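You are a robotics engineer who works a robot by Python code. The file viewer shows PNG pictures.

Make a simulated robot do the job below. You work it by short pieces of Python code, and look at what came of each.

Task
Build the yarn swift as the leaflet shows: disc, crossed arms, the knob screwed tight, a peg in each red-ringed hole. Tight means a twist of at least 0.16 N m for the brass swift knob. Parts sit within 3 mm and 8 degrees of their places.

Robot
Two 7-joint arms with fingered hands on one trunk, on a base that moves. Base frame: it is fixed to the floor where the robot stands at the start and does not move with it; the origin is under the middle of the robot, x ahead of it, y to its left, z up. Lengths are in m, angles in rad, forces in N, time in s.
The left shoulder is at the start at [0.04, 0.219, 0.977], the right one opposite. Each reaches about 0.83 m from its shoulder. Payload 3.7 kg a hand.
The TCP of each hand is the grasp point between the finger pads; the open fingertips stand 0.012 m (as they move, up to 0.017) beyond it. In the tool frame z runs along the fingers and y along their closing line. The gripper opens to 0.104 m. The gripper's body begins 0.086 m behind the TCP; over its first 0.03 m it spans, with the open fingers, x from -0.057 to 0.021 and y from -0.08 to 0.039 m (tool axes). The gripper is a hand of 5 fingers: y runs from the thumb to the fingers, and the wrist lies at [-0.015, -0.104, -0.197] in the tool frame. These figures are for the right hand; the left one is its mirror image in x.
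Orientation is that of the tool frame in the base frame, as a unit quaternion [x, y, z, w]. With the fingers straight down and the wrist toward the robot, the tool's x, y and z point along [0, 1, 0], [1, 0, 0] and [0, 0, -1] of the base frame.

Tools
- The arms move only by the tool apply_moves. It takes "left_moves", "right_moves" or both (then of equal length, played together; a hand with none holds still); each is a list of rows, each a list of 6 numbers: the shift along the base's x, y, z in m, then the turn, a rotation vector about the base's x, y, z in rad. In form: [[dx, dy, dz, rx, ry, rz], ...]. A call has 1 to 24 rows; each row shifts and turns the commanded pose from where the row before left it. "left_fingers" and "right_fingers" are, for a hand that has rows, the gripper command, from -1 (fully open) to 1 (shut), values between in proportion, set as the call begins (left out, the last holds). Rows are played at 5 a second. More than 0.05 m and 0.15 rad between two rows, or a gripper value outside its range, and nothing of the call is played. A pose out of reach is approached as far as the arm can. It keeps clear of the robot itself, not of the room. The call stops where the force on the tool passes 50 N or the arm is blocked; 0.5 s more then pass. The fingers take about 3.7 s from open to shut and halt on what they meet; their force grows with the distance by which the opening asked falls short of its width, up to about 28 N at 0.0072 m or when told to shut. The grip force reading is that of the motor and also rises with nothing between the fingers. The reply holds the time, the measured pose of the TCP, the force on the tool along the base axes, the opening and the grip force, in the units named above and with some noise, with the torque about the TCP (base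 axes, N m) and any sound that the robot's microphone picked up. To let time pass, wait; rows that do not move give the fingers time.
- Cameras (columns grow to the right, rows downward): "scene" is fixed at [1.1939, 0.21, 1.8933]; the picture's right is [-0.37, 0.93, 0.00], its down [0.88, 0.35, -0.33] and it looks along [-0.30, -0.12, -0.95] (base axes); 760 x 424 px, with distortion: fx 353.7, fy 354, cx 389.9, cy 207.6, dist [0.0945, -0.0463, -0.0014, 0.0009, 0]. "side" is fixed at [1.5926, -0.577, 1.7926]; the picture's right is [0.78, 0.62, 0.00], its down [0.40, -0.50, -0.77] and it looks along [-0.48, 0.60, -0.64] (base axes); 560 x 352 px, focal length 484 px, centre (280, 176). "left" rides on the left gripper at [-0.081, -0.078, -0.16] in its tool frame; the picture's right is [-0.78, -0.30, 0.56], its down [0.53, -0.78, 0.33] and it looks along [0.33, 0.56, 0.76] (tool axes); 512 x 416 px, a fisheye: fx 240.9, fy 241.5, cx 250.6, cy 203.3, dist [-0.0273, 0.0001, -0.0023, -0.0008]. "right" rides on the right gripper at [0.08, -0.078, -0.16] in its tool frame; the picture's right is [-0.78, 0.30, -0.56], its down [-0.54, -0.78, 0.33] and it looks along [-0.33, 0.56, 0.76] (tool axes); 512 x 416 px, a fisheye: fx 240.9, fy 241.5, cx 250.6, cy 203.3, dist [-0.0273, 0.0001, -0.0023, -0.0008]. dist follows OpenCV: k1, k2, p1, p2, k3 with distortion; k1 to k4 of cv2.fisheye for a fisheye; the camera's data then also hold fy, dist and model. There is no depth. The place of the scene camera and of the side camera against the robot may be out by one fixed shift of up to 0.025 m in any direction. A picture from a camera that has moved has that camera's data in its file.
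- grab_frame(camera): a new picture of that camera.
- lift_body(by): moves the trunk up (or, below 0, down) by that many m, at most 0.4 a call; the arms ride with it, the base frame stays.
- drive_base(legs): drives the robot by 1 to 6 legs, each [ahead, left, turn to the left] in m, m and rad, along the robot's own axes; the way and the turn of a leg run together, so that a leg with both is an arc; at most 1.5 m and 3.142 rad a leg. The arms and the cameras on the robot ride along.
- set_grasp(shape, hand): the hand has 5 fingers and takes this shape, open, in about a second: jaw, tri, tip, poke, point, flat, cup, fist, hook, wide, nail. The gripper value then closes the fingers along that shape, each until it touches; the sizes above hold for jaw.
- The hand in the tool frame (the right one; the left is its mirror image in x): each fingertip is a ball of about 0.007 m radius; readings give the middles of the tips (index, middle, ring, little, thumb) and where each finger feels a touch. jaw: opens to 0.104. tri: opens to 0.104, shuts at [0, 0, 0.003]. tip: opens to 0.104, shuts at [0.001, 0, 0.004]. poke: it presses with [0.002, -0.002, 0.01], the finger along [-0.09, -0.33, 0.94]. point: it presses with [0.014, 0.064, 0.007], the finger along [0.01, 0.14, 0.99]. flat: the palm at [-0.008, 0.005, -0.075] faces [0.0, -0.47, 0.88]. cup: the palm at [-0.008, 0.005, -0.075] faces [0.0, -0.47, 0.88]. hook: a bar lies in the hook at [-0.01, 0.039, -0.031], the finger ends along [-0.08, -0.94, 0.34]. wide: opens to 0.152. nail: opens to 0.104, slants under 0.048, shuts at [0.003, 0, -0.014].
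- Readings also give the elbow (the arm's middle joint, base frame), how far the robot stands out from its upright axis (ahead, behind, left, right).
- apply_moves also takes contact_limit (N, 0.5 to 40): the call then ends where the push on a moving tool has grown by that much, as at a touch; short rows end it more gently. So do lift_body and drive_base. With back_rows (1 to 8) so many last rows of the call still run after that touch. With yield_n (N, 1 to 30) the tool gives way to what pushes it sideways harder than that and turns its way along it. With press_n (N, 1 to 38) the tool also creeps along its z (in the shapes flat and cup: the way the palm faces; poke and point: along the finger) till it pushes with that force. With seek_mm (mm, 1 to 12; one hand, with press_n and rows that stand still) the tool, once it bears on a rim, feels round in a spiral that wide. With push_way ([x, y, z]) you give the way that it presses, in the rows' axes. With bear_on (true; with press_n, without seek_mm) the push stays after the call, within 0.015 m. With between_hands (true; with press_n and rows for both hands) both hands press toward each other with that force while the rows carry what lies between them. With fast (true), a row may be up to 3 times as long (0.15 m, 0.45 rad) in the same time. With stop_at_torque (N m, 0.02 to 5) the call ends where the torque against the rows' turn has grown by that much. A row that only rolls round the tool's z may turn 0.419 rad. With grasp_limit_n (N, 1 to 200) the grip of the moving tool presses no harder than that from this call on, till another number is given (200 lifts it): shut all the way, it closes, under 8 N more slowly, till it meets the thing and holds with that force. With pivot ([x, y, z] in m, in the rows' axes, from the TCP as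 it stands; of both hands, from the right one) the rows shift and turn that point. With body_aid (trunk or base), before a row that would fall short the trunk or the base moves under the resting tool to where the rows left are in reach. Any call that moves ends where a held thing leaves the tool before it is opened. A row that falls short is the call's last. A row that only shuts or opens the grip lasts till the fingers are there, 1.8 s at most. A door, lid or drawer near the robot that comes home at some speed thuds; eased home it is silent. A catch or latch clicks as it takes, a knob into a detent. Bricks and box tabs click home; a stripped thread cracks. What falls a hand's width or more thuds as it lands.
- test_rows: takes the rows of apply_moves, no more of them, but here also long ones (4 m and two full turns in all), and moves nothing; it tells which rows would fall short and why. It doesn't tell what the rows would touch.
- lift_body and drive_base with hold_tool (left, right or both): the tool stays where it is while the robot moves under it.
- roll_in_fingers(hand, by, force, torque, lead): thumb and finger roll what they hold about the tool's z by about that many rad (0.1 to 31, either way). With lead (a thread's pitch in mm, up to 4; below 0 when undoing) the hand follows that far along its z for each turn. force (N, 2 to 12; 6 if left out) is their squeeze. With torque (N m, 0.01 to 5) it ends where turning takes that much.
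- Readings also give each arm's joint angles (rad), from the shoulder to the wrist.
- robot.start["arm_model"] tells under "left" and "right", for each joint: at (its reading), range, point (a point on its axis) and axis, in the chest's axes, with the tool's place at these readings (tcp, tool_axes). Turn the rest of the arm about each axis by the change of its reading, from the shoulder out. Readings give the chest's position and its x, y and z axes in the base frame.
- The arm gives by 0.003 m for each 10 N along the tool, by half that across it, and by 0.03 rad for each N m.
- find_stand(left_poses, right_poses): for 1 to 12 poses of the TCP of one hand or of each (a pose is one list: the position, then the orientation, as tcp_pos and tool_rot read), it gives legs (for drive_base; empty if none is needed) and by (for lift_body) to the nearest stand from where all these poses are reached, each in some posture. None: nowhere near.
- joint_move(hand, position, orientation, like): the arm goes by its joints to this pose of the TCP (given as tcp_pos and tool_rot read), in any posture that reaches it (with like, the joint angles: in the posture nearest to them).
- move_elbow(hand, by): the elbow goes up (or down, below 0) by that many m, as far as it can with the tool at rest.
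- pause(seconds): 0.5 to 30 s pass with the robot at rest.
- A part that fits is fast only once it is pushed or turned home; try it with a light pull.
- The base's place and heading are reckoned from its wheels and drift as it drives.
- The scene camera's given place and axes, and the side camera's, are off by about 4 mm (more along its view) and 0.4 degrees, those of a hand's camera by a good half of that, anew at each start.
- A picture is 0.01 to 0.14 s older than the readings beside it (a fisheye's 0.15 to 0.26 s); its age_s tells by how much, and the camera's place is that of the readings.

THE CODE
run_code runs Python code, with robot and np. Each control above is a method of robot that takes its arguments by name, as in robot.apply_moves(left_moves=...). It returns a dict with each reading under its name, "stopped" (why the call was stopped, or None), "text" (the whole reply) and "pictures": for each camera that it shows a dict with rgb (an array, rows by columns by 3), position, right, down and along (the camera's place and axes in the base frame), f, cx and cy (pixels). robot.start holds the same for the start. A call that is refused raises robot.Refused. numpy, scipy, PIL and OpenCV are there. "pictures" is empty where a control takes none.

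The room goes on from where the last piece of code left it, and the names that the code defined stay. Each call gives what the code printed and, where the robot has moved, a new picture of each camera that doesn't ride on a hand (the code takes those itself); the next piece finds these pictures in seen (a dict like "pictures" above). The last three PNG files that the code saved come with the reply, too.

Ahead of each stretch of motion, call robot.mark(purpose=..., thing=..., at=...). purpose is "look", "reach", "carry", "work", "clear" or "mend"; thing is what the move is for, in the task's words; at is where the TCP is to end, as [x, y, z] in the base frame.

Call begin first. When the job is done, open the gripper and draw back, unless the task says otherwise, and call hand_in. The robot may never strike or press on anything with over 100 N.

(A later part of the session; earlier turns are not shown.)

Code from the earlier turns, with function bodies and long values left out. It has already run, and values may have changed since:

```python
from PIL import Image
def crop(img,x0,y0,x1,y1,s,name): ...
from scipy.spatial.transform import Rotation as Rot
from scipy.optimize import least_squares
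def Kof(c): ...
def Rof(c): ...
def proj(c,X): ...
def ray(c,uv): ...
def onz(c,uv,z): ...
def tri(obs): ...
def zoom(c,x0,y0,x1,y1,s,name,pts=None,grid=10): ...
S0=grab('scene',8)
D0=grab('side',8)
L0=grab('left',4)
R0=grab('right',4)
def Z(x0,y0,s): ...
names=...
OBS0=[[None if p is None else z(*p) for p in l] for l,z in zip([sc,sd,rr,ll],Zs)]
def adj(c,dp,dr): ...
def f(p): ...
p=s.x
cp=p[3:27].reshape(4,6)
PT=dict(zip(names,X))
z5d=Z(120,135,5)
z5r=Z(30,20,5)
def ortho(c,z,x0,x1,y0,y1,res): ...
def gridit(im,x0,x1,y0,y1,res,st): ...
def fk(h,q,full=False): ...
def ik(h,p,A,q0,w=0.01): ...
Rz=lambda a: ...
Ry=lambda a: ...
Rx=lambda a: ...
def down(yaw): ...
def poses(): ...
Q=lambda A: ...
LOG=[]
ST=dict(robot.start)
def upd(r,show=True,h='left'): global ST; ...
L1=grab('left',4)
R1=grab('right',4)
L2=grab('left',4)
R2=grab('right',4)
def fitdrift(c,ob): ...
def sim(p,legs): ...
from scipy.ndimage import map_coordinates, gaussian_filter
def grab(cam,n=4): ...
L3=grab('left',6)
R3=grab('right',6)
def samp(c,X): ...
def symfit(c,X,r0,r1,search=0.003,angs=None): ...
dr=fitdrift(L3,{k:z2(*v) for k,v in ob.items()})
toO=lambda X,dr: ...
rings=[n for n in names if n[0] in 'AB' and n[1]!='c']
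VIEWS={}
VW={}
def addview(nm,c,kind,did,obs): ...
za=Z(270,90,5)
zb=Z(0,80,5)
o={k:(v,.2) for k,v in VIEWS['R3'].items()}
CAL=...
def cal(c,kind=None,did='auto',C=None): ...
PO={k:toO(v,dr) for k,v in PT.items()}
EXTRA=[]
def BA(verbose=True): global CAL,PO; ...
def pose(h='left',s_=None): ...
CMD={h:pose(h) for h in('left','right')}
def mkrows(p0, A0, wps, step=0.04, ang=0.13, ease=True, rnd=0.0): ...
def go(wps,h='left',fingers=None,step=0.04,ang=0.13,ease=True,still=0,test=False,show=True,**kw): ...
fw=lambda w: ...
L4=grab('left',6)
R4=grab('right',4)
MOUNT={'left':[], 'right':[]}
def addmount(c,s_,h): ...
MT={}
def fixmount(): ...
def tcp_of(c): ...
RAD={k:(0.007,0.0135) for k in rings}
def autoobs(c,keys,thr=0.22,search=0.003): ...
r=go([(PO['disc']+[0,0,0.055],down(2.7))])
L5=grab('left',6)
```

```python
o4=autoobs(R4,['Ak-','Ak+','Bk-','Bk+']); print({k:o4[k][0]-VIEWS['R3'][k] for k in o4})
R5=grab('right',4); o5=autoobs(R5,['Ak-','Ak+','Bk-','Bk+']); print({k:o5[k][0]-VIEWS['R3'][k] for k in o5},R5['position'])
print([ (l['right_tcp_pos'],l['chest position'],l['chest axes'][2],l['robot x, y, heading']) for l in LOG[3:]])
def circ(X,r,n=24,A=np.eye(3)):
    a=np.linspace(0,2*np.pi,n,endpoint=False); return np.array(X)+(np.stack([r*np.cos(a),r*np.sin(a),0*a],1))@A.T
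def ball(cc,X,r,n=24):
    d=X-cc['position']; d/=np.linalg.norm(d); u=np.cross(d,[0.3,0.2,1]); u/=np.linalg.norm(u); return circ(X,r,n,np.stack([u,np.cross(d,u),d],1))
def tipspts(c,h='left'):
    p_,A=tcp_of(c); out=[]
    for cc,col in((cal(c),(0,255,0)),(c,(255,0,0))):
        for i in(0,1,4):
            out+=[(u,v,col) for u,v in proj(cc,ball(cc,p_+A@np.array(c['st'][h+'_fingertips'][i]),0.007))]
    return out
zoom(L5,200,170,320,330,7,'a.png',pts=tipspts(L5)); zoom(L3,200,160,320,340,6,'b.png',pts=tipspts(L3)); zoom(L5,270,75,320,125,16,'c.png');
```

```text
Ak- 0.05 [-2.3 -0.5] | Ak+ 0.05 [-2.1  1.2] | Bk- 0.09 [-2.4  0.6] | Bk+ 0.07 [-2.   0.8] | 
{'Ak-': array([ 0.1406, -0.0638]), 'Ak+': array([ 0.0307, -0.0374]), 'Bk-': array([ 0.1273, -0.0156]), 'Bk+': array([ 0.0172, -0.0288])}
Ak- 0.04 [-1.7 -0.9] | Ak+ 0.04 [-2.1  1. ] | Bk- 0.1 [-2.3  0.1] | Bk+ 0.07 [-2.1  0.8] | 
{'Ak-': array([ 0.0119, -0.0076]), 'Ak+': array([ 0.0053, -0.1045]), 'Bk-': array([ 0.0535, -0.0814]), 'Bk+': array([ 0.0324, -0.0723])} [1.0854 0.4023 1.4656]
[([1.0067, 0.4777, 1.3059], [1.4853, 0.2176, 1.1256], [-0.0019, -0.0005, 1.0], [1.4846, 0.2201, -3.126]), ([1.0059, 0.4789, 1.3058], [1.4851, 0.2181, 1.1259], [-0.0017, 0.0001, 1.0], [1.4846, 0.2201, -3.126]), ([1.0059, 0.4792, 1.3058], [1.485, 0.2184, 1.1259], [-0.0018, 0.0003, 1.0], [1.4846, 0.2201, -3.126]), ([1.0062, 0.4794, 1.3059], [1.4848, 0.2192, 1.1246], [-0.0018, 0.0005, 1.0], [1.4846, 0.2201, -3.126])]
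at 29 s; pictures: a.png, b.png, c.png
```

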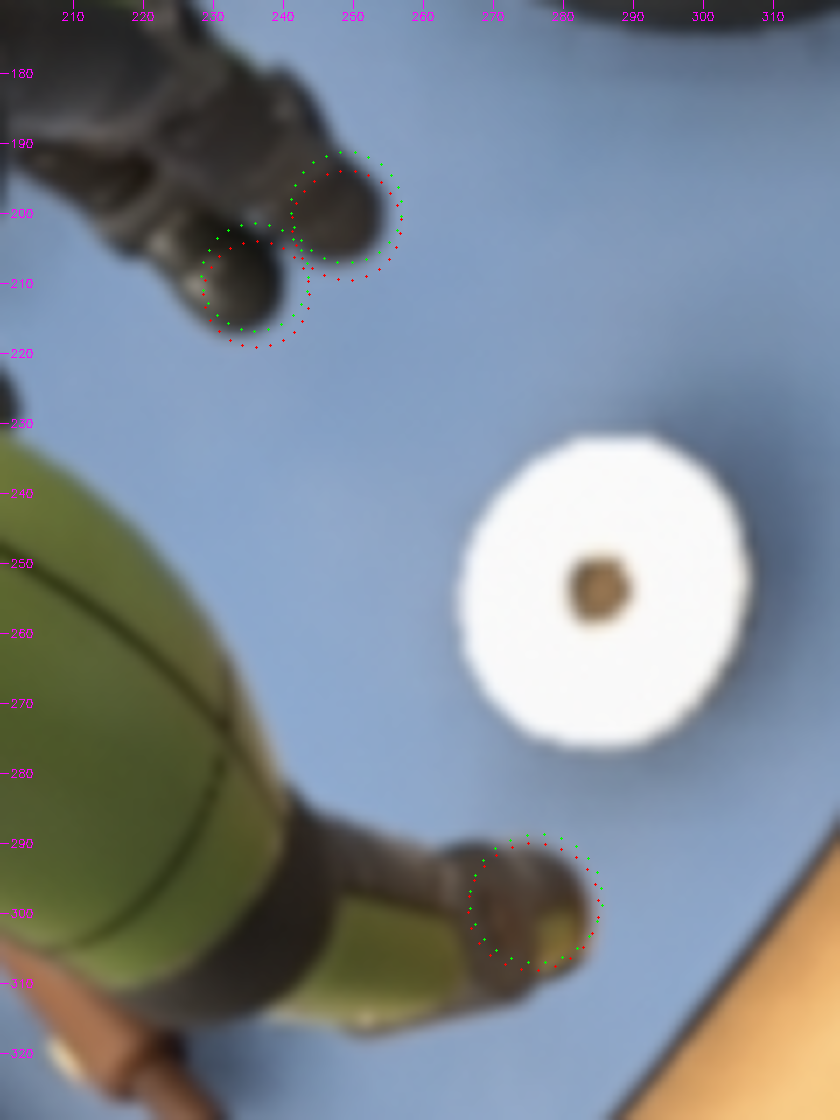

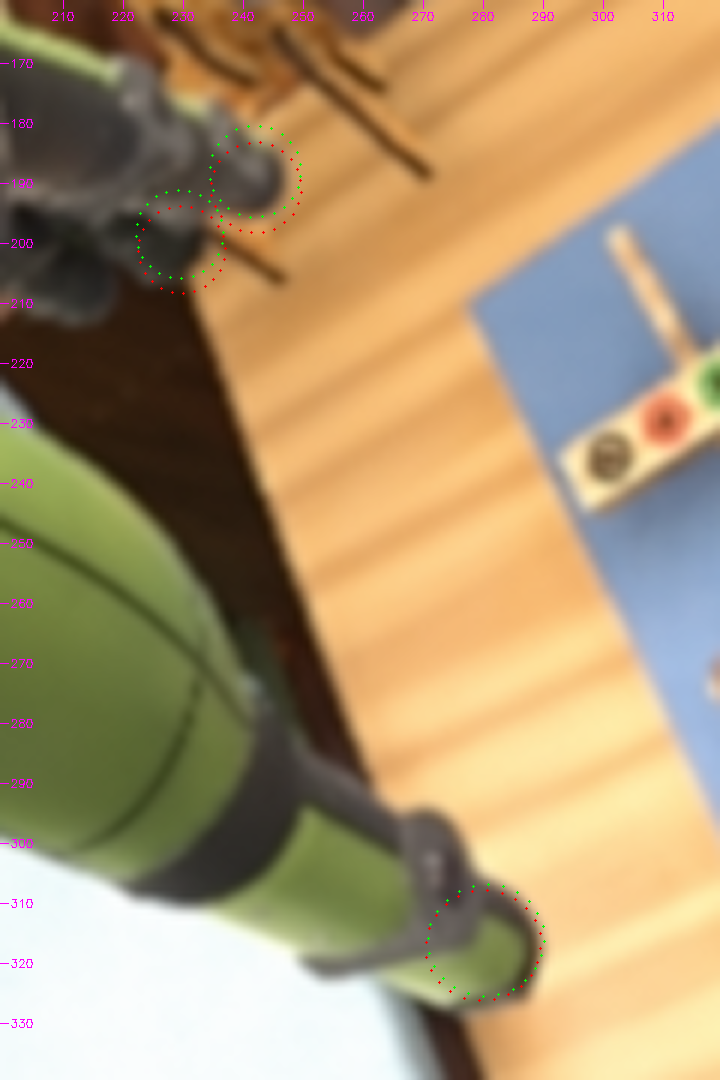

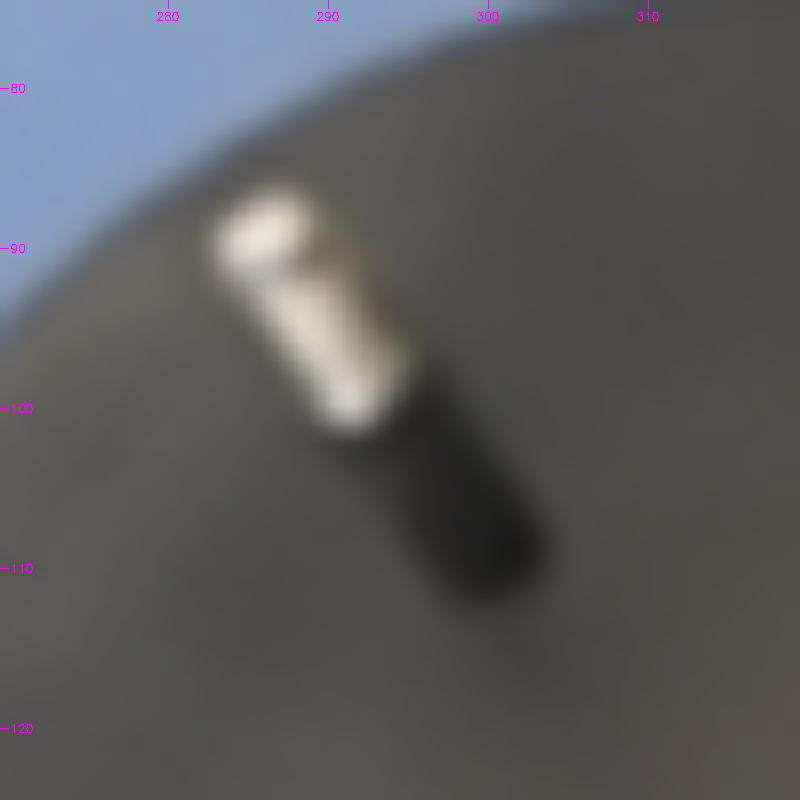

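```python
for l in LOG[3:]: print(l['right_tool_rot'],l['right_joint angles'],l['right_wrist_force'],l['right_wrist_torque'])
for c in (R3,R4,R5):
    p_,A=tcp_of(c); print(p_,Q(A))
for h in MOUNT:
    for m in MOUNT[h]: print(h,m[0],Rot.from_matrix(m[1]@MT[h][1].T).as_rotvec())
def fkw(s_,h):
    T,A=fk(h,s_[h+'_joint angles']); C=np.array(s_['chest axes']).T; return np.array(s_['chest position'])+C@T,C@A
for l in LOG:
    print([np.round((fkw(l,h)[0]-pose(h,l)[0])*1e3,1) for h in('left','right')],[np.round(Rot.from_matrix(fkw(l,h)[1]@pose(h,l)[1].T).as_rotvec()*1e3,1) for h in('left','right')])
```

```text
[0.712, -0.702, 0.002, -0.001] [2.295, 0.75, -1.353, 1.325, -1.58, 1.848, -2.562] [0.6, -0.3, -0.2] [0.01, 0.04, 0.01]
[0.712, -0.702, 0.002, -0.001] [2.295, 0.75, -1.353, 1.325, -1.58, 1.848, -2.562] [-0.7, -0.1, -0.1] [-0.01, 0.0, -0.03]
[0.712, -0.702, 0.002, -0.001] [2.295, 0.75, -1.353, 1.325, -1.58, 1.848, -2.562] [-0.6, 0.3, -0.1] [-0.04, 0.01, 0.0]
[0.712, -0.702, 0.001, -0.001] [2.297, 0.749, -1.353, 1.321, -1.58, 1.85, -2.564] [0.3, -0.6, -0.6] [-0.02, 0.02, 0.05]
[1.0059 0.4782 1.3058] [ 0.7125 -0.7017  0.0013 -0.0022]
[1.0055 0.4808 1.3066] [ 0.7133 -0.7009  0.001  -0.0003]
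[1.0058 0.481  1.3067] [ 0.7133 -0.7008  0.0009 -0.0001]
left [-0.0805 -0.079  -0.1596] [-0.0024  0.0008 -0.0016]
left [-0.0814 -0.0767 -0.1606] [ 0.0008 -0.0006  0.0001]
left [-0.0805 -0.0774 -0.1594] [ 0.0012  0.0002 -0.0003]
left [-0.0799 -0.0783 -0.1582] [ 0.0002 -0.0005  0.0005]
left [-0.0796 -0.0789 -0.1595] [0.0002 0.0001 0.0012]
left [-0.0809 -0.0781 -0.1595] [ 0.     -0.0004  0.0009]
right [ 0.0805 -0.0778 -0.1583] [0.0024 0.0015 0.0012]
right [ 0.0824 -0.0785 -0.1584] [0.0001 0.0019 0.0015]
right [ 0.08   -0.0796 -0.159 ] [-0.0009 -0.0004  0.0017]
right [ 0.0801 -0.0776 -0.1585] [ 0.0008 -0.0026 -0.001 ]
right [ 0.0784 -0.0787 -0.1593] [-0.0024 -0.0004 -0.0033]
[array([-0.5,  0.3,  3.2]), array([-0.7, -0.2,  3. ])] [array([ 1.1, -2.6,  2.2]), array([ 1.3, -0.3, -0.4])]
[array([-0.3, -0.4,  2.4]), array([-2.1,  0.4,  0. ])] [array([-0.1, -1.4,  0.3]), array([ 0.3, -1.2,  1.3])]
[array([-1.3,  2.8,  2.1]), array([-2.8,  3.4,  1.9])] [array([-0.6, -1.1,  0.8]), array([-1.6, -1.1, -1.5])]
[array([2.8, 0.8, 0.9]), array([1.6, 1. , 0.9])] [array([ 0.2,  2.7, -0.8]), array([1.2, 3.4, 3.3])]
[array([1.4, 0.8, 1.4]), array([2.3, 0.5, 1.2])] [array([-0.4,  0.1, -0.9]), array([0.6, 3.6, 3.2])]
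[array([1.9, 0.9, 1.6]), array([2.1, 0.5, 1.1])] [array([ 0.8,  0.9, -2.3]), array([0.4, 3.5, 3.2])]
[array([0.6, 1.4, 0.6]), array([1.9, 1.7, 0.6])] [array([-1.7,  2.8, -0.1]), array([-1.6,  1.8,  2.4])]
at 29 s; pictures: none, as the robot has not moved
```

```python
def bestcam(c):
    # mean of the reported camera pose and the one from the TCP reading
    h=c['cam']; p_,A=pose(h,c['st']); t,R=MT[h]; c=dict(c)
    c['position']=(c['position']+p_+A@t)/2; Rm=Rot.from_matrix(np.array([Rof(c).T,A@R])).mean().as_matrix().T; c['right'],c['down'],c['along']=Rm; return c
fixmount()
def sampuv(c,uv):
    im=c.get('f32'); im=c['rgb'].astype(np.float32) if im is None else im
    return np.stack([map_coordinates(im[...,k],[uv[...,1],uv[...,0]],order=1,mode='nearest') for k in range(3)],-1)
def findedge(c,uv,nrm,wv,L=4,mind=15):
    ts=np.arange(-L-1,L+1.01,.25); v=sampuv(c,uv[:,None,:]+ts[None,:,None]*nrm[:,None,:]); v=wv(v) if callable(wv) else v@np.array(wv,float)
    g=np.gradient(gaussian_filter(v,(0,2.5),mode='nearest'),axis=1)*4; out=[];ok=[]
    for i in range(len(uv)):
        j=4+np.argmax(g[i,4:-4]); a,b,d=g[i,j-1:j+2]; t=ts[j]+.25*np.clip(.5*(a-d)/(a-2*b+d-1e-9),-1,1); out.append(uv[i]+t*nrm[i]); ok.append(b*3>mind and 4<j<len(ts)-5)
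    return np.array(out),np.array(ok)
def cyledges(cc,xy,z0,z1,R,wv,L=4,n=60,mask=None,mind=15):
    a=np.linspace(0,2*np.pi,n,endpoint=False); e=np.stack([np.cos(a),np.sin(a),0*a],1); X=np.r_[xy,0]+R*e
    facing=((cc['position']-X)*e).sum(1); X[:,2]=np.where(facing>0,z0,z1)
    uv=proj(cc,X); tg=proj(cc,X+1e-4*np.stack([-e[:,1],e[:,0],0*a],1))-uv; nr=np.stack([tg[:,1],-tg[:,0]],1); nr/=np.linalg.norm(nr,axis=1)[:,None]
    nr*=np.sign(((proj(cc,X+1e-4*e)-uv)*nr).sum(1))[:,None]
    E,ok=findedge(cc,uv,nr,wv,L,mind)
    ok&=(uv[:,0]>6)&(uv[:,1]>6)&(uv[:,0]<cc['rgb'].shape[1]-6)&(uv[:,1]<cc['rgb'].shape[0]-6)
    if mask is not None: ok&=mask(uv,X)
    return E[ok],a[ok],(facing>0)[ok],nr[ok]
def cylres(cc,ed,xy,z0,z1,R):
    E,a,lo,nr=ed; X=np.stack([xy[0]+R*np.cos(a),xy[1]+R*np.sin(a),np.where(lo,z0,z1)],1); return ((E-proj(cc,X))*nr).sum(1)
for nm,c,s_ in [('L0',L0,robot.start),('R0',R0,robot.start),('L3',L3,LOG[3]),('R3',R3,LOG[3]),('L4',L4,LOG[5])]:
    c['st']=s_; c['cam']=VW[nm]['kind']; VW[nm]['c']=bestcam(c)
S0['cam']='scene'; D0['cam']='side'
L5=bestcam(L5)
o=autoobs(L5,['Ak+','Bb+','Bg+','Br+','Bk+'],.3,.005); o['stop']=(np.array([286.0,88.8]),.5); addview('L5',L5,'left',None,o)
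PO['stop']=toO([0.999,0.303,0.905],CAL['d0'])
VW['R3']['obs']['stop']=(np.array(zb(531,734)),.5); VW['L3']['obs']['stop']=(np.array(za(937,402)),.6); VW['D']['obs']['stop']=(np.array(z5d(937,194)),.6); VW['R0']['obs']['stop']=(np.array(z5r(469,93)),.6)
for v in VW.values(): v['obs'].pop('disc',None)
CY=dict(base=np.r_[PO['stop'][:2],0.843,0.863,0.08],disc=np.r_[PO['disc'][:2],0.854,0.858,0.0225])
def getedges(nm):
    v=VW[nm]; cc=cal(v['c'],v['kind'],v['did']); b=CY['base']; d=CY['disc']
    v['ed']=dict(base=cyledges(cc,b[:2],*b[2:],[0,0.5,0.5],4),disc=cyledges(cc,d[:2],*d[2:],[-1,0,0],4,n=30))
for nm in VW: getedges(nm)
del VW['L0']['ed']['disc'],VW['R0']['ed']['disc']
BIAS={}
def BA(verbose=True):
    global CAL,PO,CY,BIAS
    keys=sorted({k for v in VW.values() for k in v['obs']}); ki={k:i for i,k in enumerate(keys)}; hv=[n for n,v in VW.items() if v['kind'] in('left','right')]; ck=list(CY)
    bk=sorted({(v['kind'],k) for v in VW.values() for k in v.get('ed',{})}); n1=27+3*len(keys); n2=n1+6*len(hv); n3=n2+5*len(ck)
    def unpack(p): return dict(left=p[0:6],right=p[6:12],scene=p[12:18],side=p[18:24],d0=p[24:27]),p[27:n1].reshape(-1,3),dict(zip(hv,p[n1:n2].reshape(-1,6))),dict(zip(ck,p[n2:n3].reshape(-1,5))),dict(zip(bk,p[n3:]*1e3))
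    def f(p,rep=False):
        C,X,N,Y,B=unpack(p); r=[C['left']/np.r_[[.0025]*3,[.005]*3],C['right']/np.r_[[.0025]*3,[.005]*3],(C['scene'][:3]-C['side'][:3])/.007,C['scene'][:3]/.02,C['scene'][3:]/.007,C['side'][3:]/.007,p[n3:]*1e3/.6]
        for nm,v in VW.items():
            ks=list(v['obs']); cc=cal(v['c'],v['kind'],v['did'],C)
            if nm in N: cc=adj(cc,N[nm][:3],N[nm][3:]); r.append(N[nm]/np.r_[[.0005]*3,[.001]*3])
            if ks:
                e=proj(cc,X[[ki[k] for k in ks]])-np.array([v['obs'][k][0] for k in ks])
                if rep: print(nm,'rms %.2f'%np.sqrt((e**2).mean()),end=' ')
                r.append((e/np.array([v['obs'][k][1] for k in ks])[:,None]).ravel())
            for k,ed in v.get('ed',{}).items():
                e=cylres(cc,ed,Y[k][:2],*Y[k][2:])-B[(v['kind'],k)]; r.append(e/.4)
                if rep: print(k,len(e),'%.2f'%np.sqrt((e**2).mean()),end=' ')
            if rep: v['cc']=cc; print(np.round(N[nm]*1e3,1) if nm in N else '')
        r.append((X[ki['stop']][:2]-Y['base'][:2])/.0001); r.append([(Y['base'][2]-np.mean([X[ki[m]][2] for m in('m1','m2')]))/.0007])
        for g in EXTRA: r.append(np.atleast_1d(g(C,{k:X[ki[k]] for k in keys})))
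        return np.concatenate(r)
    p0=np.r_[CAL['left'],CAL['right'],CAL['scene'],CAL['side'],CAL['d0'],np.array([PO[k] for k in keys]).ravel(),np.zeros(6*len(hv)),np.array([CY[k] for k in ck]).ravel(),[BIAS.get(k,0)*1e-3 for k in bk]]
    s=least_squares(f,p0,loss='soft_l1',x_scale=1e-3,max_nfev=25,ftol=1e-5); CAL,X,N,CY,BIAS=unpack(s.x); PO.update(dict(zip(keys,X)))
    f(s.x,True); sd_=np.sqrt(np.diag(np.linalg.pinv(s.jac.T@s.jac))); print('cost',s.cost); print('left',CAL['left'],sd_[:6],'\nright',CAL['right'],sd_[6:12],'\nsd pt',sd_[27:30]); print(CY,sd_[n2:n3],{k:round(float(v),2) for k,v in BIAS.items()})
import time; t0=time.time(); BA(); print(time.time()-t0)
for k in ['Ak-','Ak+','Bk-','Bk+','Ac','Bc','knob','stop','m0','m1','m2','m3']: print(k,PO[k])
print(np.linalg.norm(PO['Ak-']-PO['Ak+']),np.linalg.norm(PO['Bk-']-PO['Bk+']))
```

```text
Ak+ 0.13 [-3.   1.5] | Bb+ 0.25 [-3.2  2. ] | Bg+ 0.23 [-3.8  1.6] | Br+ 0.24 [-3.2  1.8] | Bk+ 0.19 [-3.3  1.9] | 
S rms 0.15 base 60 0.15 disc 30 0.15 
D rms 0.15 base 60 0.13 disc 30 0.25 
R0 rms 0.21 base 60 0.19 [-0.  -0.1 -0.1 -0.3  0.3 -0.6]
L0 rms 0.17 base 58 0.11 [ 0.   0.1  0.1 -0.2 -0.4  0.7]
L3 rms 0.17 base 47 0.14 disc 30 0.10 [ 0.2  0.2 -0.1  0.2 -0.5 -1.1]
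R3 rms 0.11 base 60 0.19 disc 30 0.12 [ 0.  -0.   0.2 -0.4  0.2  0.8]
L4 rms 0.11 base 35 0.12 disc 30 0.10 [-0.5  0.  -0.   0.1  0.3 -0.1]
L5 rms 0.09 base 29 0.21 disc 30 0.17 [ 0.1 -0.2 -0.  -0.8 -0.2  0.3]
cost 70.16235098408221
left [ 0.0004  0.0004  0.0012 -0.0066  0.0039  0.0019] [0.0018 0.0017 0.0022 0.0025 0.0015 0.0023] 
right [ 0.0011  0.0017 -0.0027  0.0007 -0.0027 -0.0021] [0.0019 0.002  0.0023 0.0023 0.0021 0.0025] 
sd pt [0.002  0.002  0.0026]
{'base': array([0.9691, 0.3268, 0.8498, 0.864 , 0.0746]), 'disc': array([1.0506, 0.184 , 0.8583, 0.8591, 0.022 ])} [0.0019 0.0018 0.0027 0.0025 0.0004 0.0018 0.0017 0.0026 0.0026 0.0003] {('left', 'base'): -0.09, ('left', 'disc'): 0.31, ('right', 'base'): 0.07, ('right', 'disc'): 0.15, ('scene', 'base'): 0.14, ('scene', 'disc'): 0.32, ('side', 'base'): 0.03, ('side', 'disc'): 0.44}
3.7096643447875977
Ak- [ 0.8742 -0.1027  0.8734]
Ak+ [0.8573 0.2371 0.8735]
Bk- [0.795  0.0317 0.8665]
Bk+ [0.7814 0.3715 0.8665]
Ac [0.8656 0.0671 0.8649]
Bc [0.7877 0.2013 0.8667]
knob [0.9401 0.0743 0.8638]
stop [0.9691 0.3268 0.9102]
m0 [ 0.7528 -0.1441  0.845 ]
m1 [0.7238 0.4321 0.8485]
m2 [1.0816 0.4521 0.8476]
m3 [ 1.1116 -0.1247  0.8451]
0.3402419641537593 0.34009380062238304
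at 29 s; pictures: none, as the robot has not moved
```

```python
EXTRA.append(lambda C,X:np.array([np.linalg.norm(X[a+c+'-']-X[a+c+'+'])-d for a in 'AB' for c,d in (('k',.34),('r',.28))])/.0002)
def toolcam(c,C=None):
    h=c['cam']; c=dict(c); c['position']=MT[h][0]; c['right'],c['down'],c['along']=MT[h][1].T; return cal(c,h,None,C)
TIPOBS=[(np.array(L5['st']['left_fingertips'][i])-[0,0,0.001],np.array(uv),1.5) for i,uv in ((0,(247.7,200.2)),(1,(233.5,210.3)),(4,(275,299.8)))]
EXTRA.append(lambda C,X:np.concatenate([(proj(toolcam(L5,C),x)[0]-uv)/s_ for x,uv,s_ in TIPOBS]))
for nm in VW: getedges(nm)
del VW['L0']['ed']['disc'],VW['R0']['ed']['disc']
BA()
for k in ['Ak-','Ak+','Bk-','Bk+','Ac','Bc','knob','stop','m0','m1','m2','m3']: print(k,PO[k])
print(EXTRA[-1](CAL,None)*1.5)
cc=VW['L5']['cc']; b=CY['base']; d=CY['disc']
zoom(L5,220,40,440,310,4,'a.png',pts=list(proj(cc,np.r_[circ(np.r_[b[:2],b[2]],b[4],60),circ(np.r_[b[:2],b[3]],b[4],60),circ(np.r_[d[:2],d[3]],d[4]),circ(np.r_[d[:2],d[3]],.005),circ(np.r_[b[:2],b[3]],.004),circ(PO['stop'],.004)])))
im=np.hstack([zoom(R0,155,48,185,73,16,None),zoom(L0,246,70,276,95,16,None),zoom(D0,287,216,317,241,16,None)]); Image.fromarray(im).save('b.png')
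```

```text
S rms 0.15 base 60 0.13 disc 30 0.15 
D rms 0.14 base 60 0.10 disc 30 0.24 
R0 rms 0.22 base 60 0.17 [-0.  -0.1 -0.1 -0.3  0.3 -0.6]
L0 rms 0.18 base 58 0.12 [ 0.   0.1  0.1 -0.1 -0.5  0.6]
L3 rms 0.17 base 60 0.14 disc 30 0.10 [ 0.1  0.4 -0.2  0.2 -0.5 -1.1]
R3 rms 0.11 base 60 0.18 disc 30 0.10 [ 0.  -0.   0.2 -0.3  0.2  0.7]
L4 rms 0.11 base 60 0.10 disc 30 0.10 [-0.4  0.  -0.   0.2  0.3 -0.2]
L5 rms 0.07 base 60 0.18 disc 30 0.17 [ 0.2 -0.4  0.1 -0.7 -0.4  0.4]
cost 69.80906441093623
left [-0.0001 -0.0005  0.0019 -0.0067  0.0049  0.0019] [0.0008 0.0009 0.0019 0.0024 0.0014 0.0021] 
right [ 0.0016  0.0009 -0.0021  0.     -0.0028 -0.0023] [0.0016 0.0014 0.0018 0.0022 0.0021 0.0024] 
sd pt [0.0013 0.0012 0.0017]
{'base': array([0.9683, 0.3273, 0.8493, 0.864 , 0.0748]), 'disc': array([1.0497, 0.1844, 0.8583, 0.8593, 0.022 ])} [0.0013 0.001  0.0017 0.0017 0.0002 0.0012 0.0009 0.0018 0.0018 0.0003] {('left', 'base'): -0.15, ('left', 'disc'): 0.28, ('right', 'base'): -0.0, ('right', 'disc'): 0.13, ('scene', 'base'): 0.08, ('scene', 'disc'): 0.29, ('side', 'base'): -0.05, ('side', 'disc'): 0.38}
Ak- [ 0.8733 -0.1021  0.8734]
Ak+ [0.8565 0.2376 0.8735]
Bk- [0.7943 0.0322 0.8665]
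Bk+ [0.7807 0.3719 0.8665]
Ac [0.8648 0.0676 0.8649]
Bc [0.787  0.2017 0.8666]
knob [0.9392 0.0748 0.8638]
stop [0.9683 0.3273 0.9104]
m0 [ 0.7521 -0.1435  0.845 ]
m1 [0.723  0.4326 0.8485]
m2 [1.0808 0.4525 0.8474]
m3 [ 1.1107 -0.1242  0.845 ]
[-0.523   0.0961  0.7179 -0.0273 -0.6454 -0.8542]
at 29 s; pictures: a.png, b.png
```

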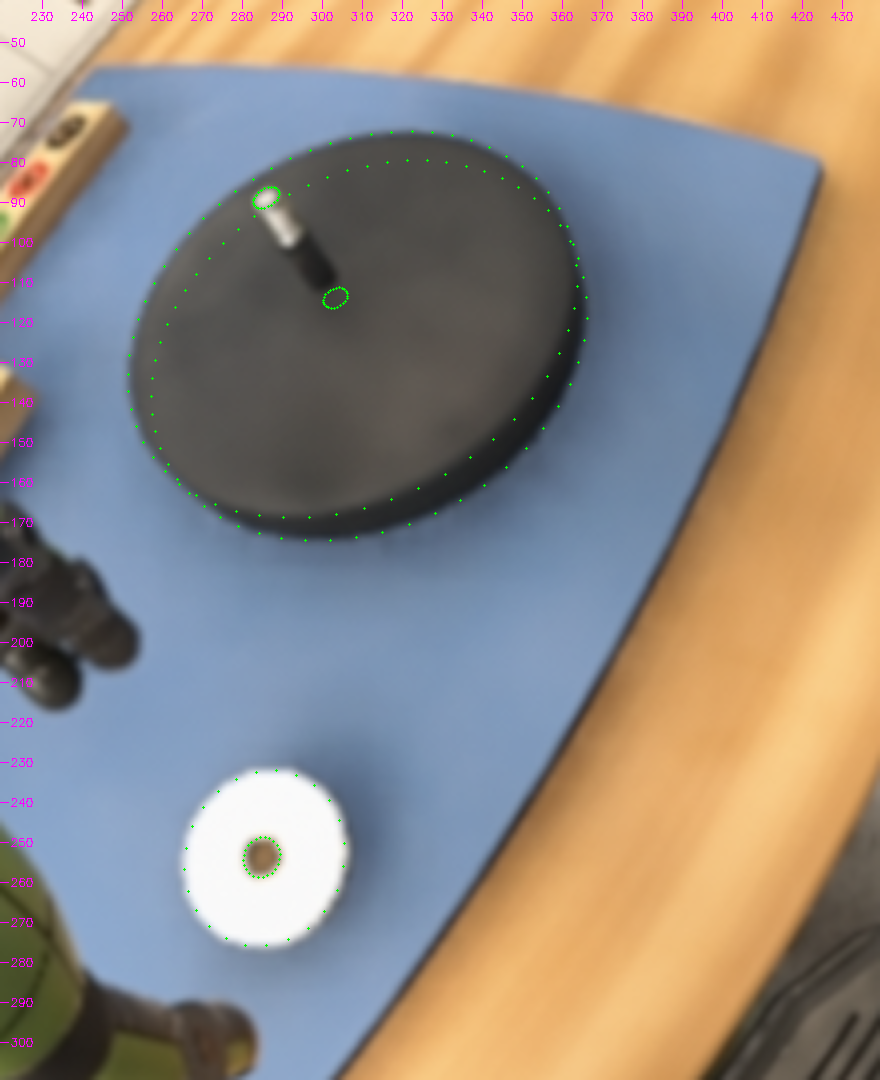

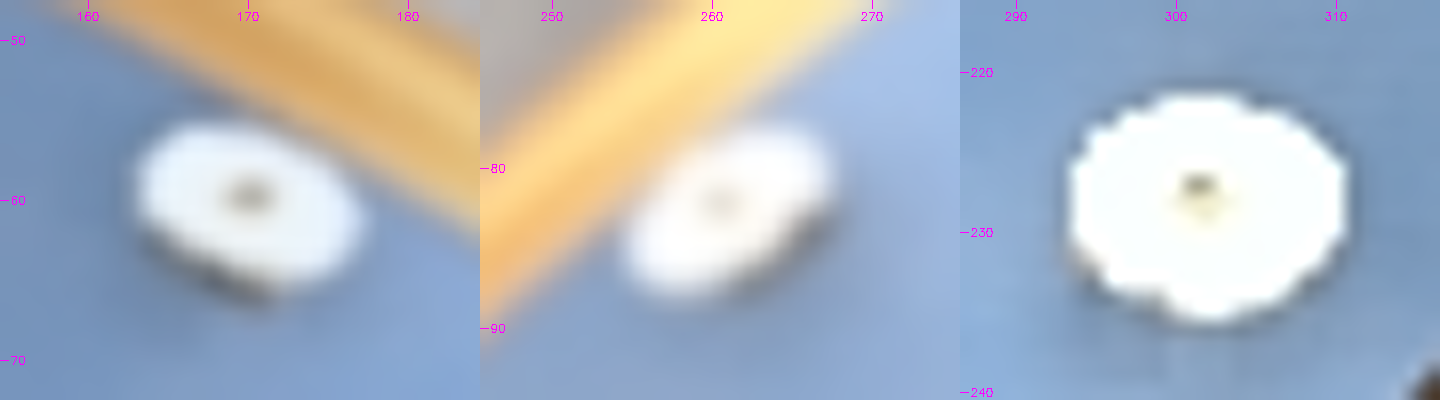

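```python
def est(h='left',c=None):
    if c is None: return pose(h)
    return tcp_of(c)
CMD['left']=tcp_of(L5); print(CMD['left'][0])
robot.mark(purpose='reach',thing='disc',at=[1.0497,0.1844,0.8618])
r=go([([1.0497,0.1844,0.8618],down(2.7))],step=0.015,fingers=fw(0.060)); print(r['left_fingertips'])
L6=bestcam(grab('left',6)); addmount(L6,ST,'left')
addview('L6',L6,'left',None,{}); getedges('L6'); BA()
print(tcp_of(L6)[0])
zoom(L6,180,30,440,330,4,'a.png',pts=proj(VW['L6']['cc'],np.r_[circ(np.r_[CY['disc'][:2],CY['disc'][3]],.022),circ(PO['stop'],.004)]));
```

```text
[1.05   0.1819 0.9133]
t 29.9 stop None pos [1.0482, 0.1862, 0.8611] F [0.3, 0.7, -0.4] T [-0.01, 0.02, 0.02] w 0.0589 g 0.1 {"left joints allow a turn about the tool's z of": [3.665, -1.92]}
   err [-1.5  1.8 -0.7] [ 0.006  0.006 -0.003]
[[-0.0084, 0.0369, 0.004], [0.0086, 0.0375, 0.0036], [0.0248, -0.0071, -0.0552], [0.0366, -0.0085, -0.0619], [0.0004, -0.0376, 0.002]]
S rms 0.15 base 60 0.14 disc 30 0.15 
D rms 0.14 base 60 0.10 disc 30 0.26 
R0 rms 0.23 base 60 0.17 [-0.  -0.  -0.1 -0.3  0.3 -0.5]
L0 rms 0.17 base 58 0.15 [ 0.   0.   0.1 -0.1 -0.8  0.5]
L3 rms 0.17 base 60 0.15 disc 30 0.10 [-0.   0.3 -0.4  0.1 -0.3 -1.2]
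R3 rms 0.11 base 60 0.19 disc 30 0.10 [ 0.   0.   0.2 -0.3  0.2  0.8]
L4 rms 0.11 base 60 0.12 disc 30 0.10 [-0.6  0.  -0.2  0.1  0.3 -0.2]
L5 rms 0.07 base 60 0.15 disc 30 0.17 [ 0.  -0.4 -0.1 -0.5 -0.2  0.5]
base 60 0.44 disc 30 0.22 [ 0.5 -0.   1.7 -0.1 -0.8  0. ]
cost 92.01742214264429
left [-0.     -0.0011  0.0013 -0.0086  0.0047  0.0012] [0.0008 0.0009 0.0017 0.0023 0.0013 0.0021] 
right [ 0.0018  0.0011 -0.0018  0.0011 -0.0032 -0.0031] [0.0015 0.0014 0.0017 0.0022 0.0021 0.0024] 
sd pt [0.0012 0.0011 0.0016]
{'base': array([0.9682, 0.3274, 0.849 , 0.8642, 0.0747]), 'disc': array([1.0498, 0.1846, 0.8585, 0.8592, 0.0221])} [0.0012 0.0009 0.0016 0.0016 0.0002 0.0011 0.0009 0.0017 0.0016 0.0002] {('left', 'base'): -0.14, ('left', 'disc'): 0.27, ('right', 'base'): 0.01, ('right', 'disc'): 0.12, ('scene', 'base'): 0.11, ('scene', 'disc'): 0.27, ('side', 'base'): -0.06, ('side', 'disc'): 0.39}
[1.0482 0.1849 0.861 ]
at 30 s; pictures: scene, side, a.png
```

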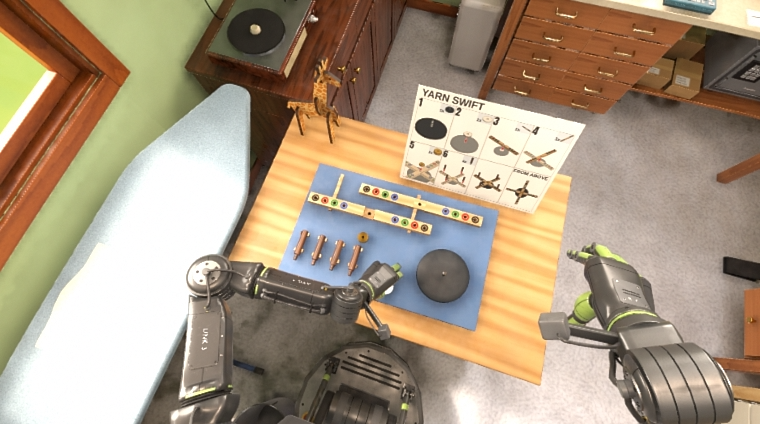

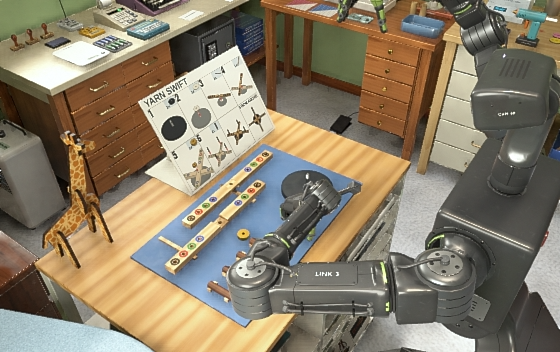

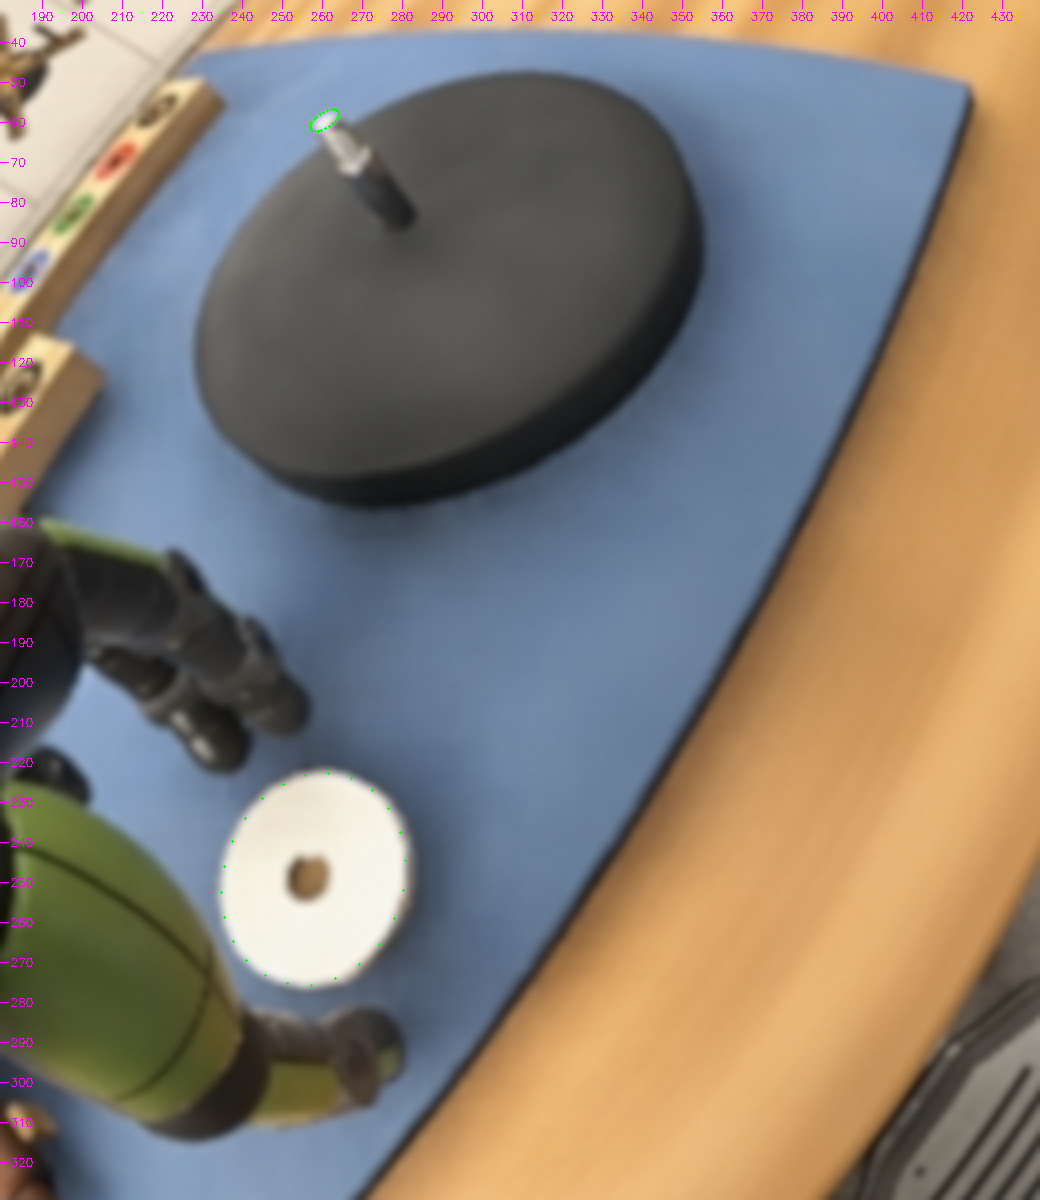

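```python
def maskfar(nm,lim=0.35):
    v=VW[nm]; cc=cal(v['c'],v['kind'],v['did']); E,a,lo,nr=v['ed']['base']; b=CY['base']; d=cc['position'][:2]-b[:2]; d/=np.linalg.norm(d)
    ok=(np.cos(a)*d[0]+np.sin(a)*d[1])>-lim; v['ed']['base']=(E[ok],a[ok],lo[ok],nr[ok])
maskfar('L6'); maskfar('L5',.7); maskfar('L0',.7); maskfar('R0',.7)
VW['L6']['obs']=autoobs(L6,['Bg+','Br+','Bk+'],.35,.004); VW['L6']['obs']['stop']=(np.array(Z(180,30,4)(325,121)),.5)
BA()
p_,A=tcp_of(L6); print(p_,A.T@(np.r_[CY['disc'][:2],CY['disc'][2:4].mean()]-p_))
cc=VW['L6']['cc']; b=CY['base']
pts=np.r_[circ(PO['stop'],.003),circ(np.r_[b[:2],0.8945],.004),circ(np.r_[b[:2],0.871],.004)]
zoom(L6,245,48,295,98,16,'a.png',pts=proj(cc,pts)); zoom(L6,210,185,300,310,8,'b.png',pts=tipspts(L6));
```

```text
Bk+ 0.35 [ 2.8 -1.5] | 
S rms 0.15 base 60 0.13 disc 30 0.15 
D rms 0.14 base 60 0.11 disc 30 0.26 
R0 rms 0.22 base 44 0.14 [-0.  -0.  -0.1 -0.2  0.4 -0.6]
L0 rms 0.17 base 45 0.14 [ 0.   0.   0.  -0.2 -0.2  0.6]
L3 rms 0.17 base 60 0.13 disc 30 0.10 [ 0.   0.3 -0.4  0.1 -0.4 -1.2]
R3 rms 0.11 base 60 0.19 disc 30 0.10 [ 0.   0.   0.2 -0.3  0.3  0.8]
L4 rms 0.11 base 60 0.10 disc 30 0.10 [-0.6  0.  -0.2 -0.   0.3 -0.3]
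L5 rms 0.08 base 45 0.14 disc 30 0.17 [-0.  -0.4 -0.1 -0.5 -0.2  0.5]
L6 rms 0.09 base 37 0.17 disc 30 0.22 [ 0.5 -0.   1.9  0.1 -0.2  0.1]
cost 75.01129139584643
left [-0.     -0.0008  0.0015 -0.0075  0.0046  0.0013] [0.0008 0.0009 0.0018 0.0023 0.0013 0.0021] 
right [ 0.002   0.001  -0.0018  0.0006 -0.0033 -0.0027] [0.0016 0.0015 0.0018 0.0023 0.0021 0.0024] 
sd pt [0.0012 0.0011 0.0016]
{'base': array([0.968 , 0.3274, 0.8492, 0.8636, 0.0748]), 'disc': array([1.0496, 0.1846, 0.8584, 0.8591, 0.0221])} [0.0012 0.0009 0.0016 0.0016 0.0002 0.0012 0.0009 0.0017 0.0017 0.0002] {('left', 'base'): -0.1, ('left', 'disc'): 0.27, ('right', 'base'): 0.02, ('right', 'disc'): 0.12, ('scene', 'base'): 0.11, ('scene', 'disc'): 0.27, ('side', 'base'): -0.01, ('side', 'disc'): 0.39}
[1.0482 0.1849 0.861 ] [-0.0003 -0.0014  0.0022]
at 30 s; pictures: a.png, b.png
```

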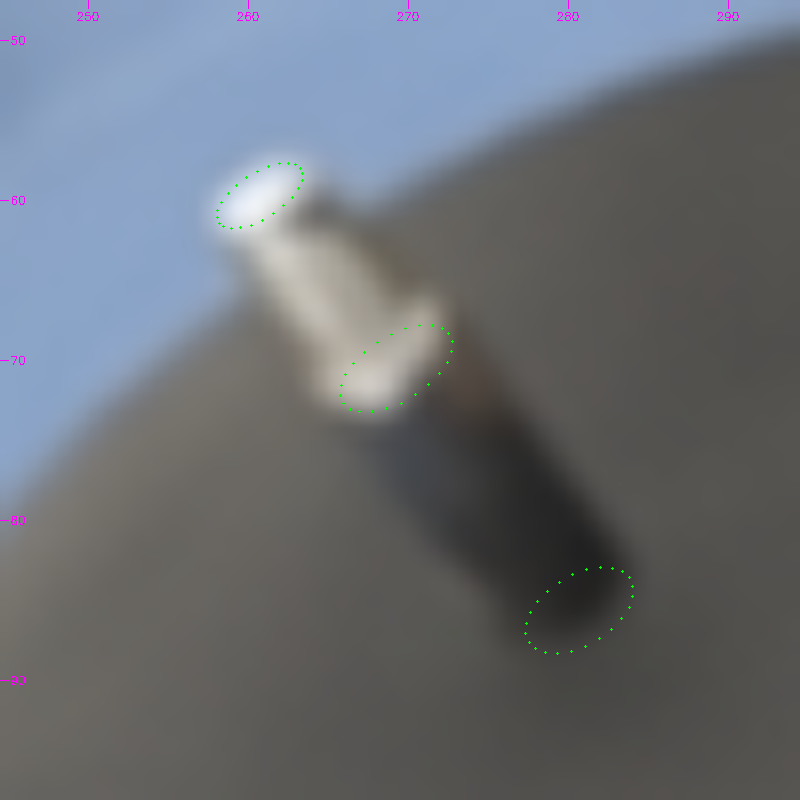

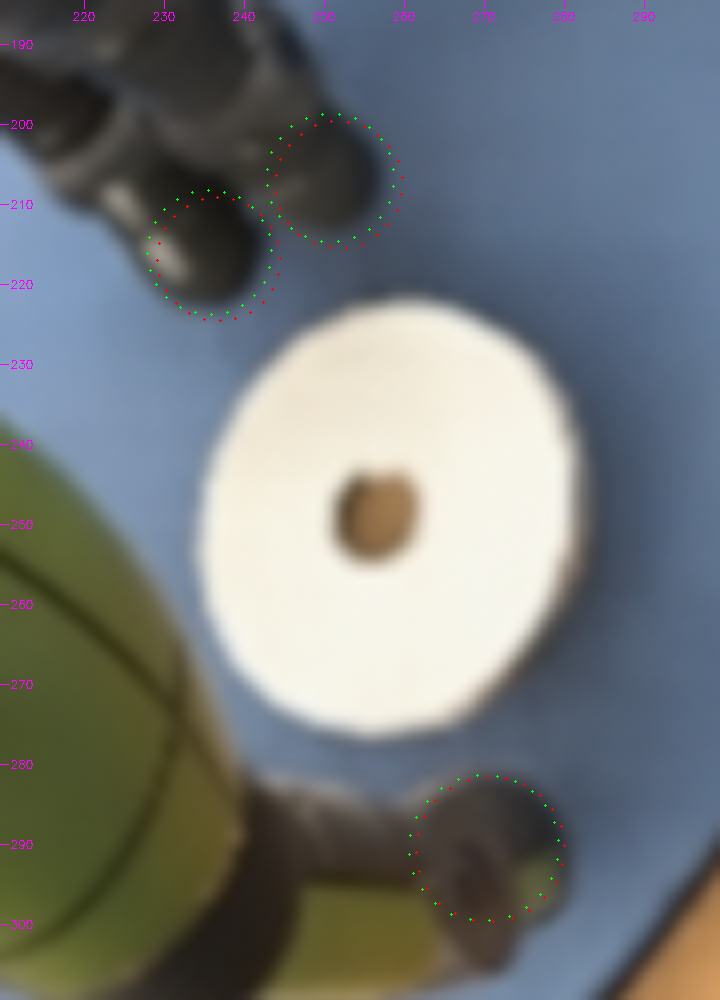

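```python
L6b=bestcam(grab('left',6)); print(L6['age_s'],L6b['age_s'],tcp_of(L6b)[0])
def fitcyl(cc,par,wv,free=(0,1),L=4,n=40,mask=None,bias=0,it=2,mind=15):
    par=np.array(par,float)
    for _ in range(it):
        ed=cyledges(cc,par[:2],*par[2:],wv,L,n,mask,mind)
        def mk(x):
            q=par.copy()
            for v,i in zip(x,free):
                if i=='z': q[2:4]+=v*1e-3
                else: q[i]+=v*1e-3
            return q
        s=least_squares(lambda x:cylres(cc,ed,mk(x)[:2],*mk(x)[2:])-bias,np.zeros(len(free)),loss='cauchy',f_scale=.4); par=mk(s.x)
    return par,np.sqrt(np.median(s.fun**2)),len(s.fun)
for c in (L6,L6b): print(fitcyl(cal(c),CY['disc'],[-1,0,0],bias=.27))
robot.mark(purpose='reach',thing='disc',at=[1.0497,0.1844,0.8618])
r=upd(robot.apply_moves(left_moves=[[0]*6]*2,left_fingers=1.0,grasp_limit_n=8)); print(r['left_fingertips'])
L7=bestcam(grab('left',6)); zoom(L7,210,185,300,310,8,'b.png',pts=tipspts(L7)); print(fitcyl(cal(L7),CY['disc'],[-1,0,0],bias=.27))
```

```text
0.172 0.172 [1.0482 0.1849 0.861 ]
(array([1.0503, 0.1851, 0.8584, 0.8591, 0.0221]), np.float64(0.25672460595664065), 40)
(array([1.0503, 0.1851, 0.8584, 0.8591, 0.0221]), np.float64(0.25317941738075006), 40)
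t 31.8 stop None pos [1.0484, 0.1863, 0.8612] F [0.6, 0.1, -0.2] T [0.03, -0.01, 0.03] w 0.0382 g 8.2 {'left_mean force': [-0.04, 0.04, -0.14], 'left_touch': [[-0.0066, 0.0195, 0.0038], [0.0084, 0.0205, 0.0025], None, None, [0.0012, -0.0214, 0.0022]], 'right_mean force': [-0.13, -0.15, 0.07], "left joints allow a turn about the tool's z of": [3.665, -1.92]}
[[-0.0078, 0.0256, 0.0044], [0.0089, 0.0248, 0.004], [0.0256, -0.007, -0.0619], [0.0364, -0.0091, -0.0671], [0.0004, -0.0268, 0.0023]]
(array([1.0479, 0.1846, 0.8584, 0.8591, 0.0221]), np.float64(0.12940774982251646), 40)
at 32 s; pictures: scene, side, b.png
```

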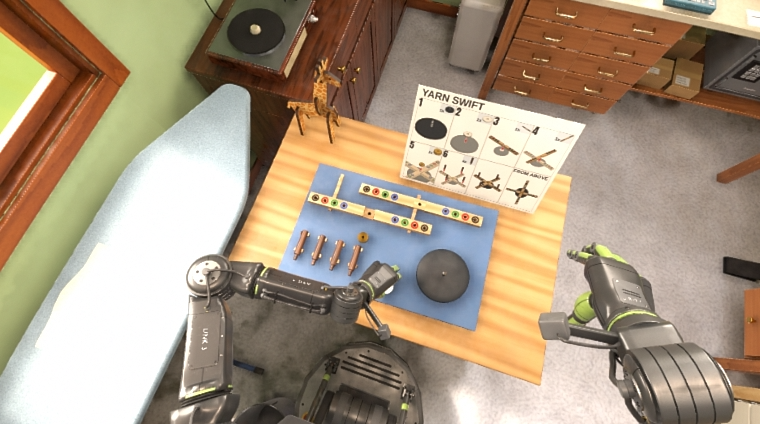

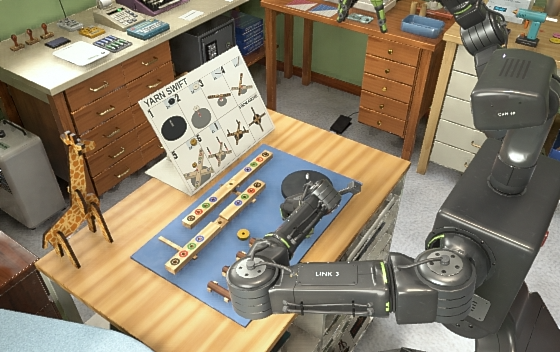

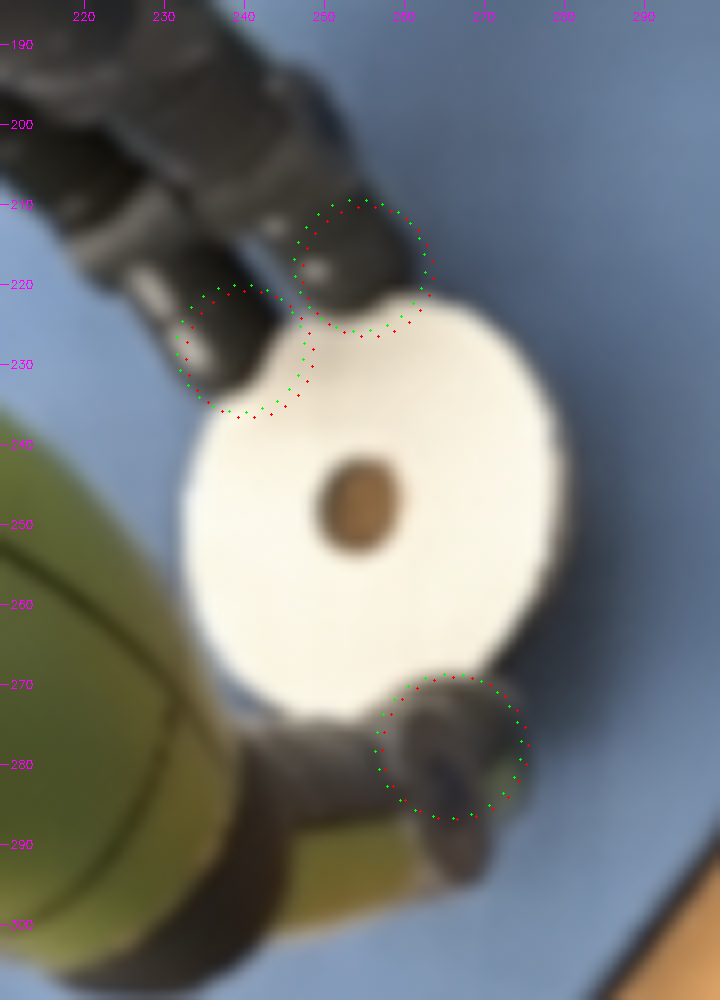

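```python
# use the settled picture instead of L6
del VW['L6']; addview('L7',L7,'left',None,{}); getedges('L7'); del VW['L7']['ed']['disc']; maskfar('L7'); addmount(L7,ST,'left')
sp=CY['base'][:2].copy()
robot.mark(purpose='carry',thing='disc',at=[sp[0],sp[1],0.882])
p0=CMD['left'][0]
r=go([(p0+[0,0,0.02],None,0.02),(p0+[-0.03,0.05,0.06],None),(np.r_[sp+[0.008,-0.014],0.928],None),(np.r_[sp,0.9205],None,0.012)],still=2)
L8=bestcam(grab('left',6)); addmount(L8,ST,'left'); R8=bestcam(grab('right',6))
p_,A=tcp_of(L8); print(p_)
cc=cal(L8); dd=fitcyl(cc,np.r_[p_[:2],p_[2]-0.0032,p_[2]-0.0024,0.0221],[-1,0,0],bias=.27); print(dd)
bb=fitcyl(cc,CY['base'],[-.5,0,1],free=(0,1,'z'),n=90,bias=-.1,mask=lambda uv,X:uv[:,0]>245); print(bb)
zoom(L8,190,170,400,380,5,'a.png',pts=proj(cc,np.r_[circ(np.r_[dd[0][:2],dd[0][3]],.022),circ(np.r_[bb[0][:2],bb[0][2]],.0748,60),circ(PO['stop'],.003)])); zoom(R8,60,180,160,280,8,'b.png');
```

```text
t 34.0 stop None pos [0.9677, 0.3298, 0.9203] F [1.4, -0.1, 0.2] T [0.03, 0.0, -0.04] w 0.038 g 8.1 {'left_mean force': [0.05, -0.24, 0.28], 'left_touch': [[-0.0074, 0.0208, 0.0037], [0.0076, 0.0205, 0.0038], None, None, [0.0013, -0.0221, 0.0029]], 'right_mean force': [0.02, -0.01, 0.4], "left joints allow a turn about the tool's z of": [1.745, -1.396]}
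   err [-0.3  2.4 -0.2] [ 0.005  0.003 -0.002]
[0.9677 0.3284 0.9199]
(array([0.9671, 0.328 , 0.9167, 0.9175, 0.0221]), np.float64(0.3933530757781488), 40)
(array([0.969 , 0.328 , 0.8491, 0.8635, 0.0748]), np.float64(0.08988810517464615), 62)
at 34 s; pictures: scene, side, a.png, b.png
```

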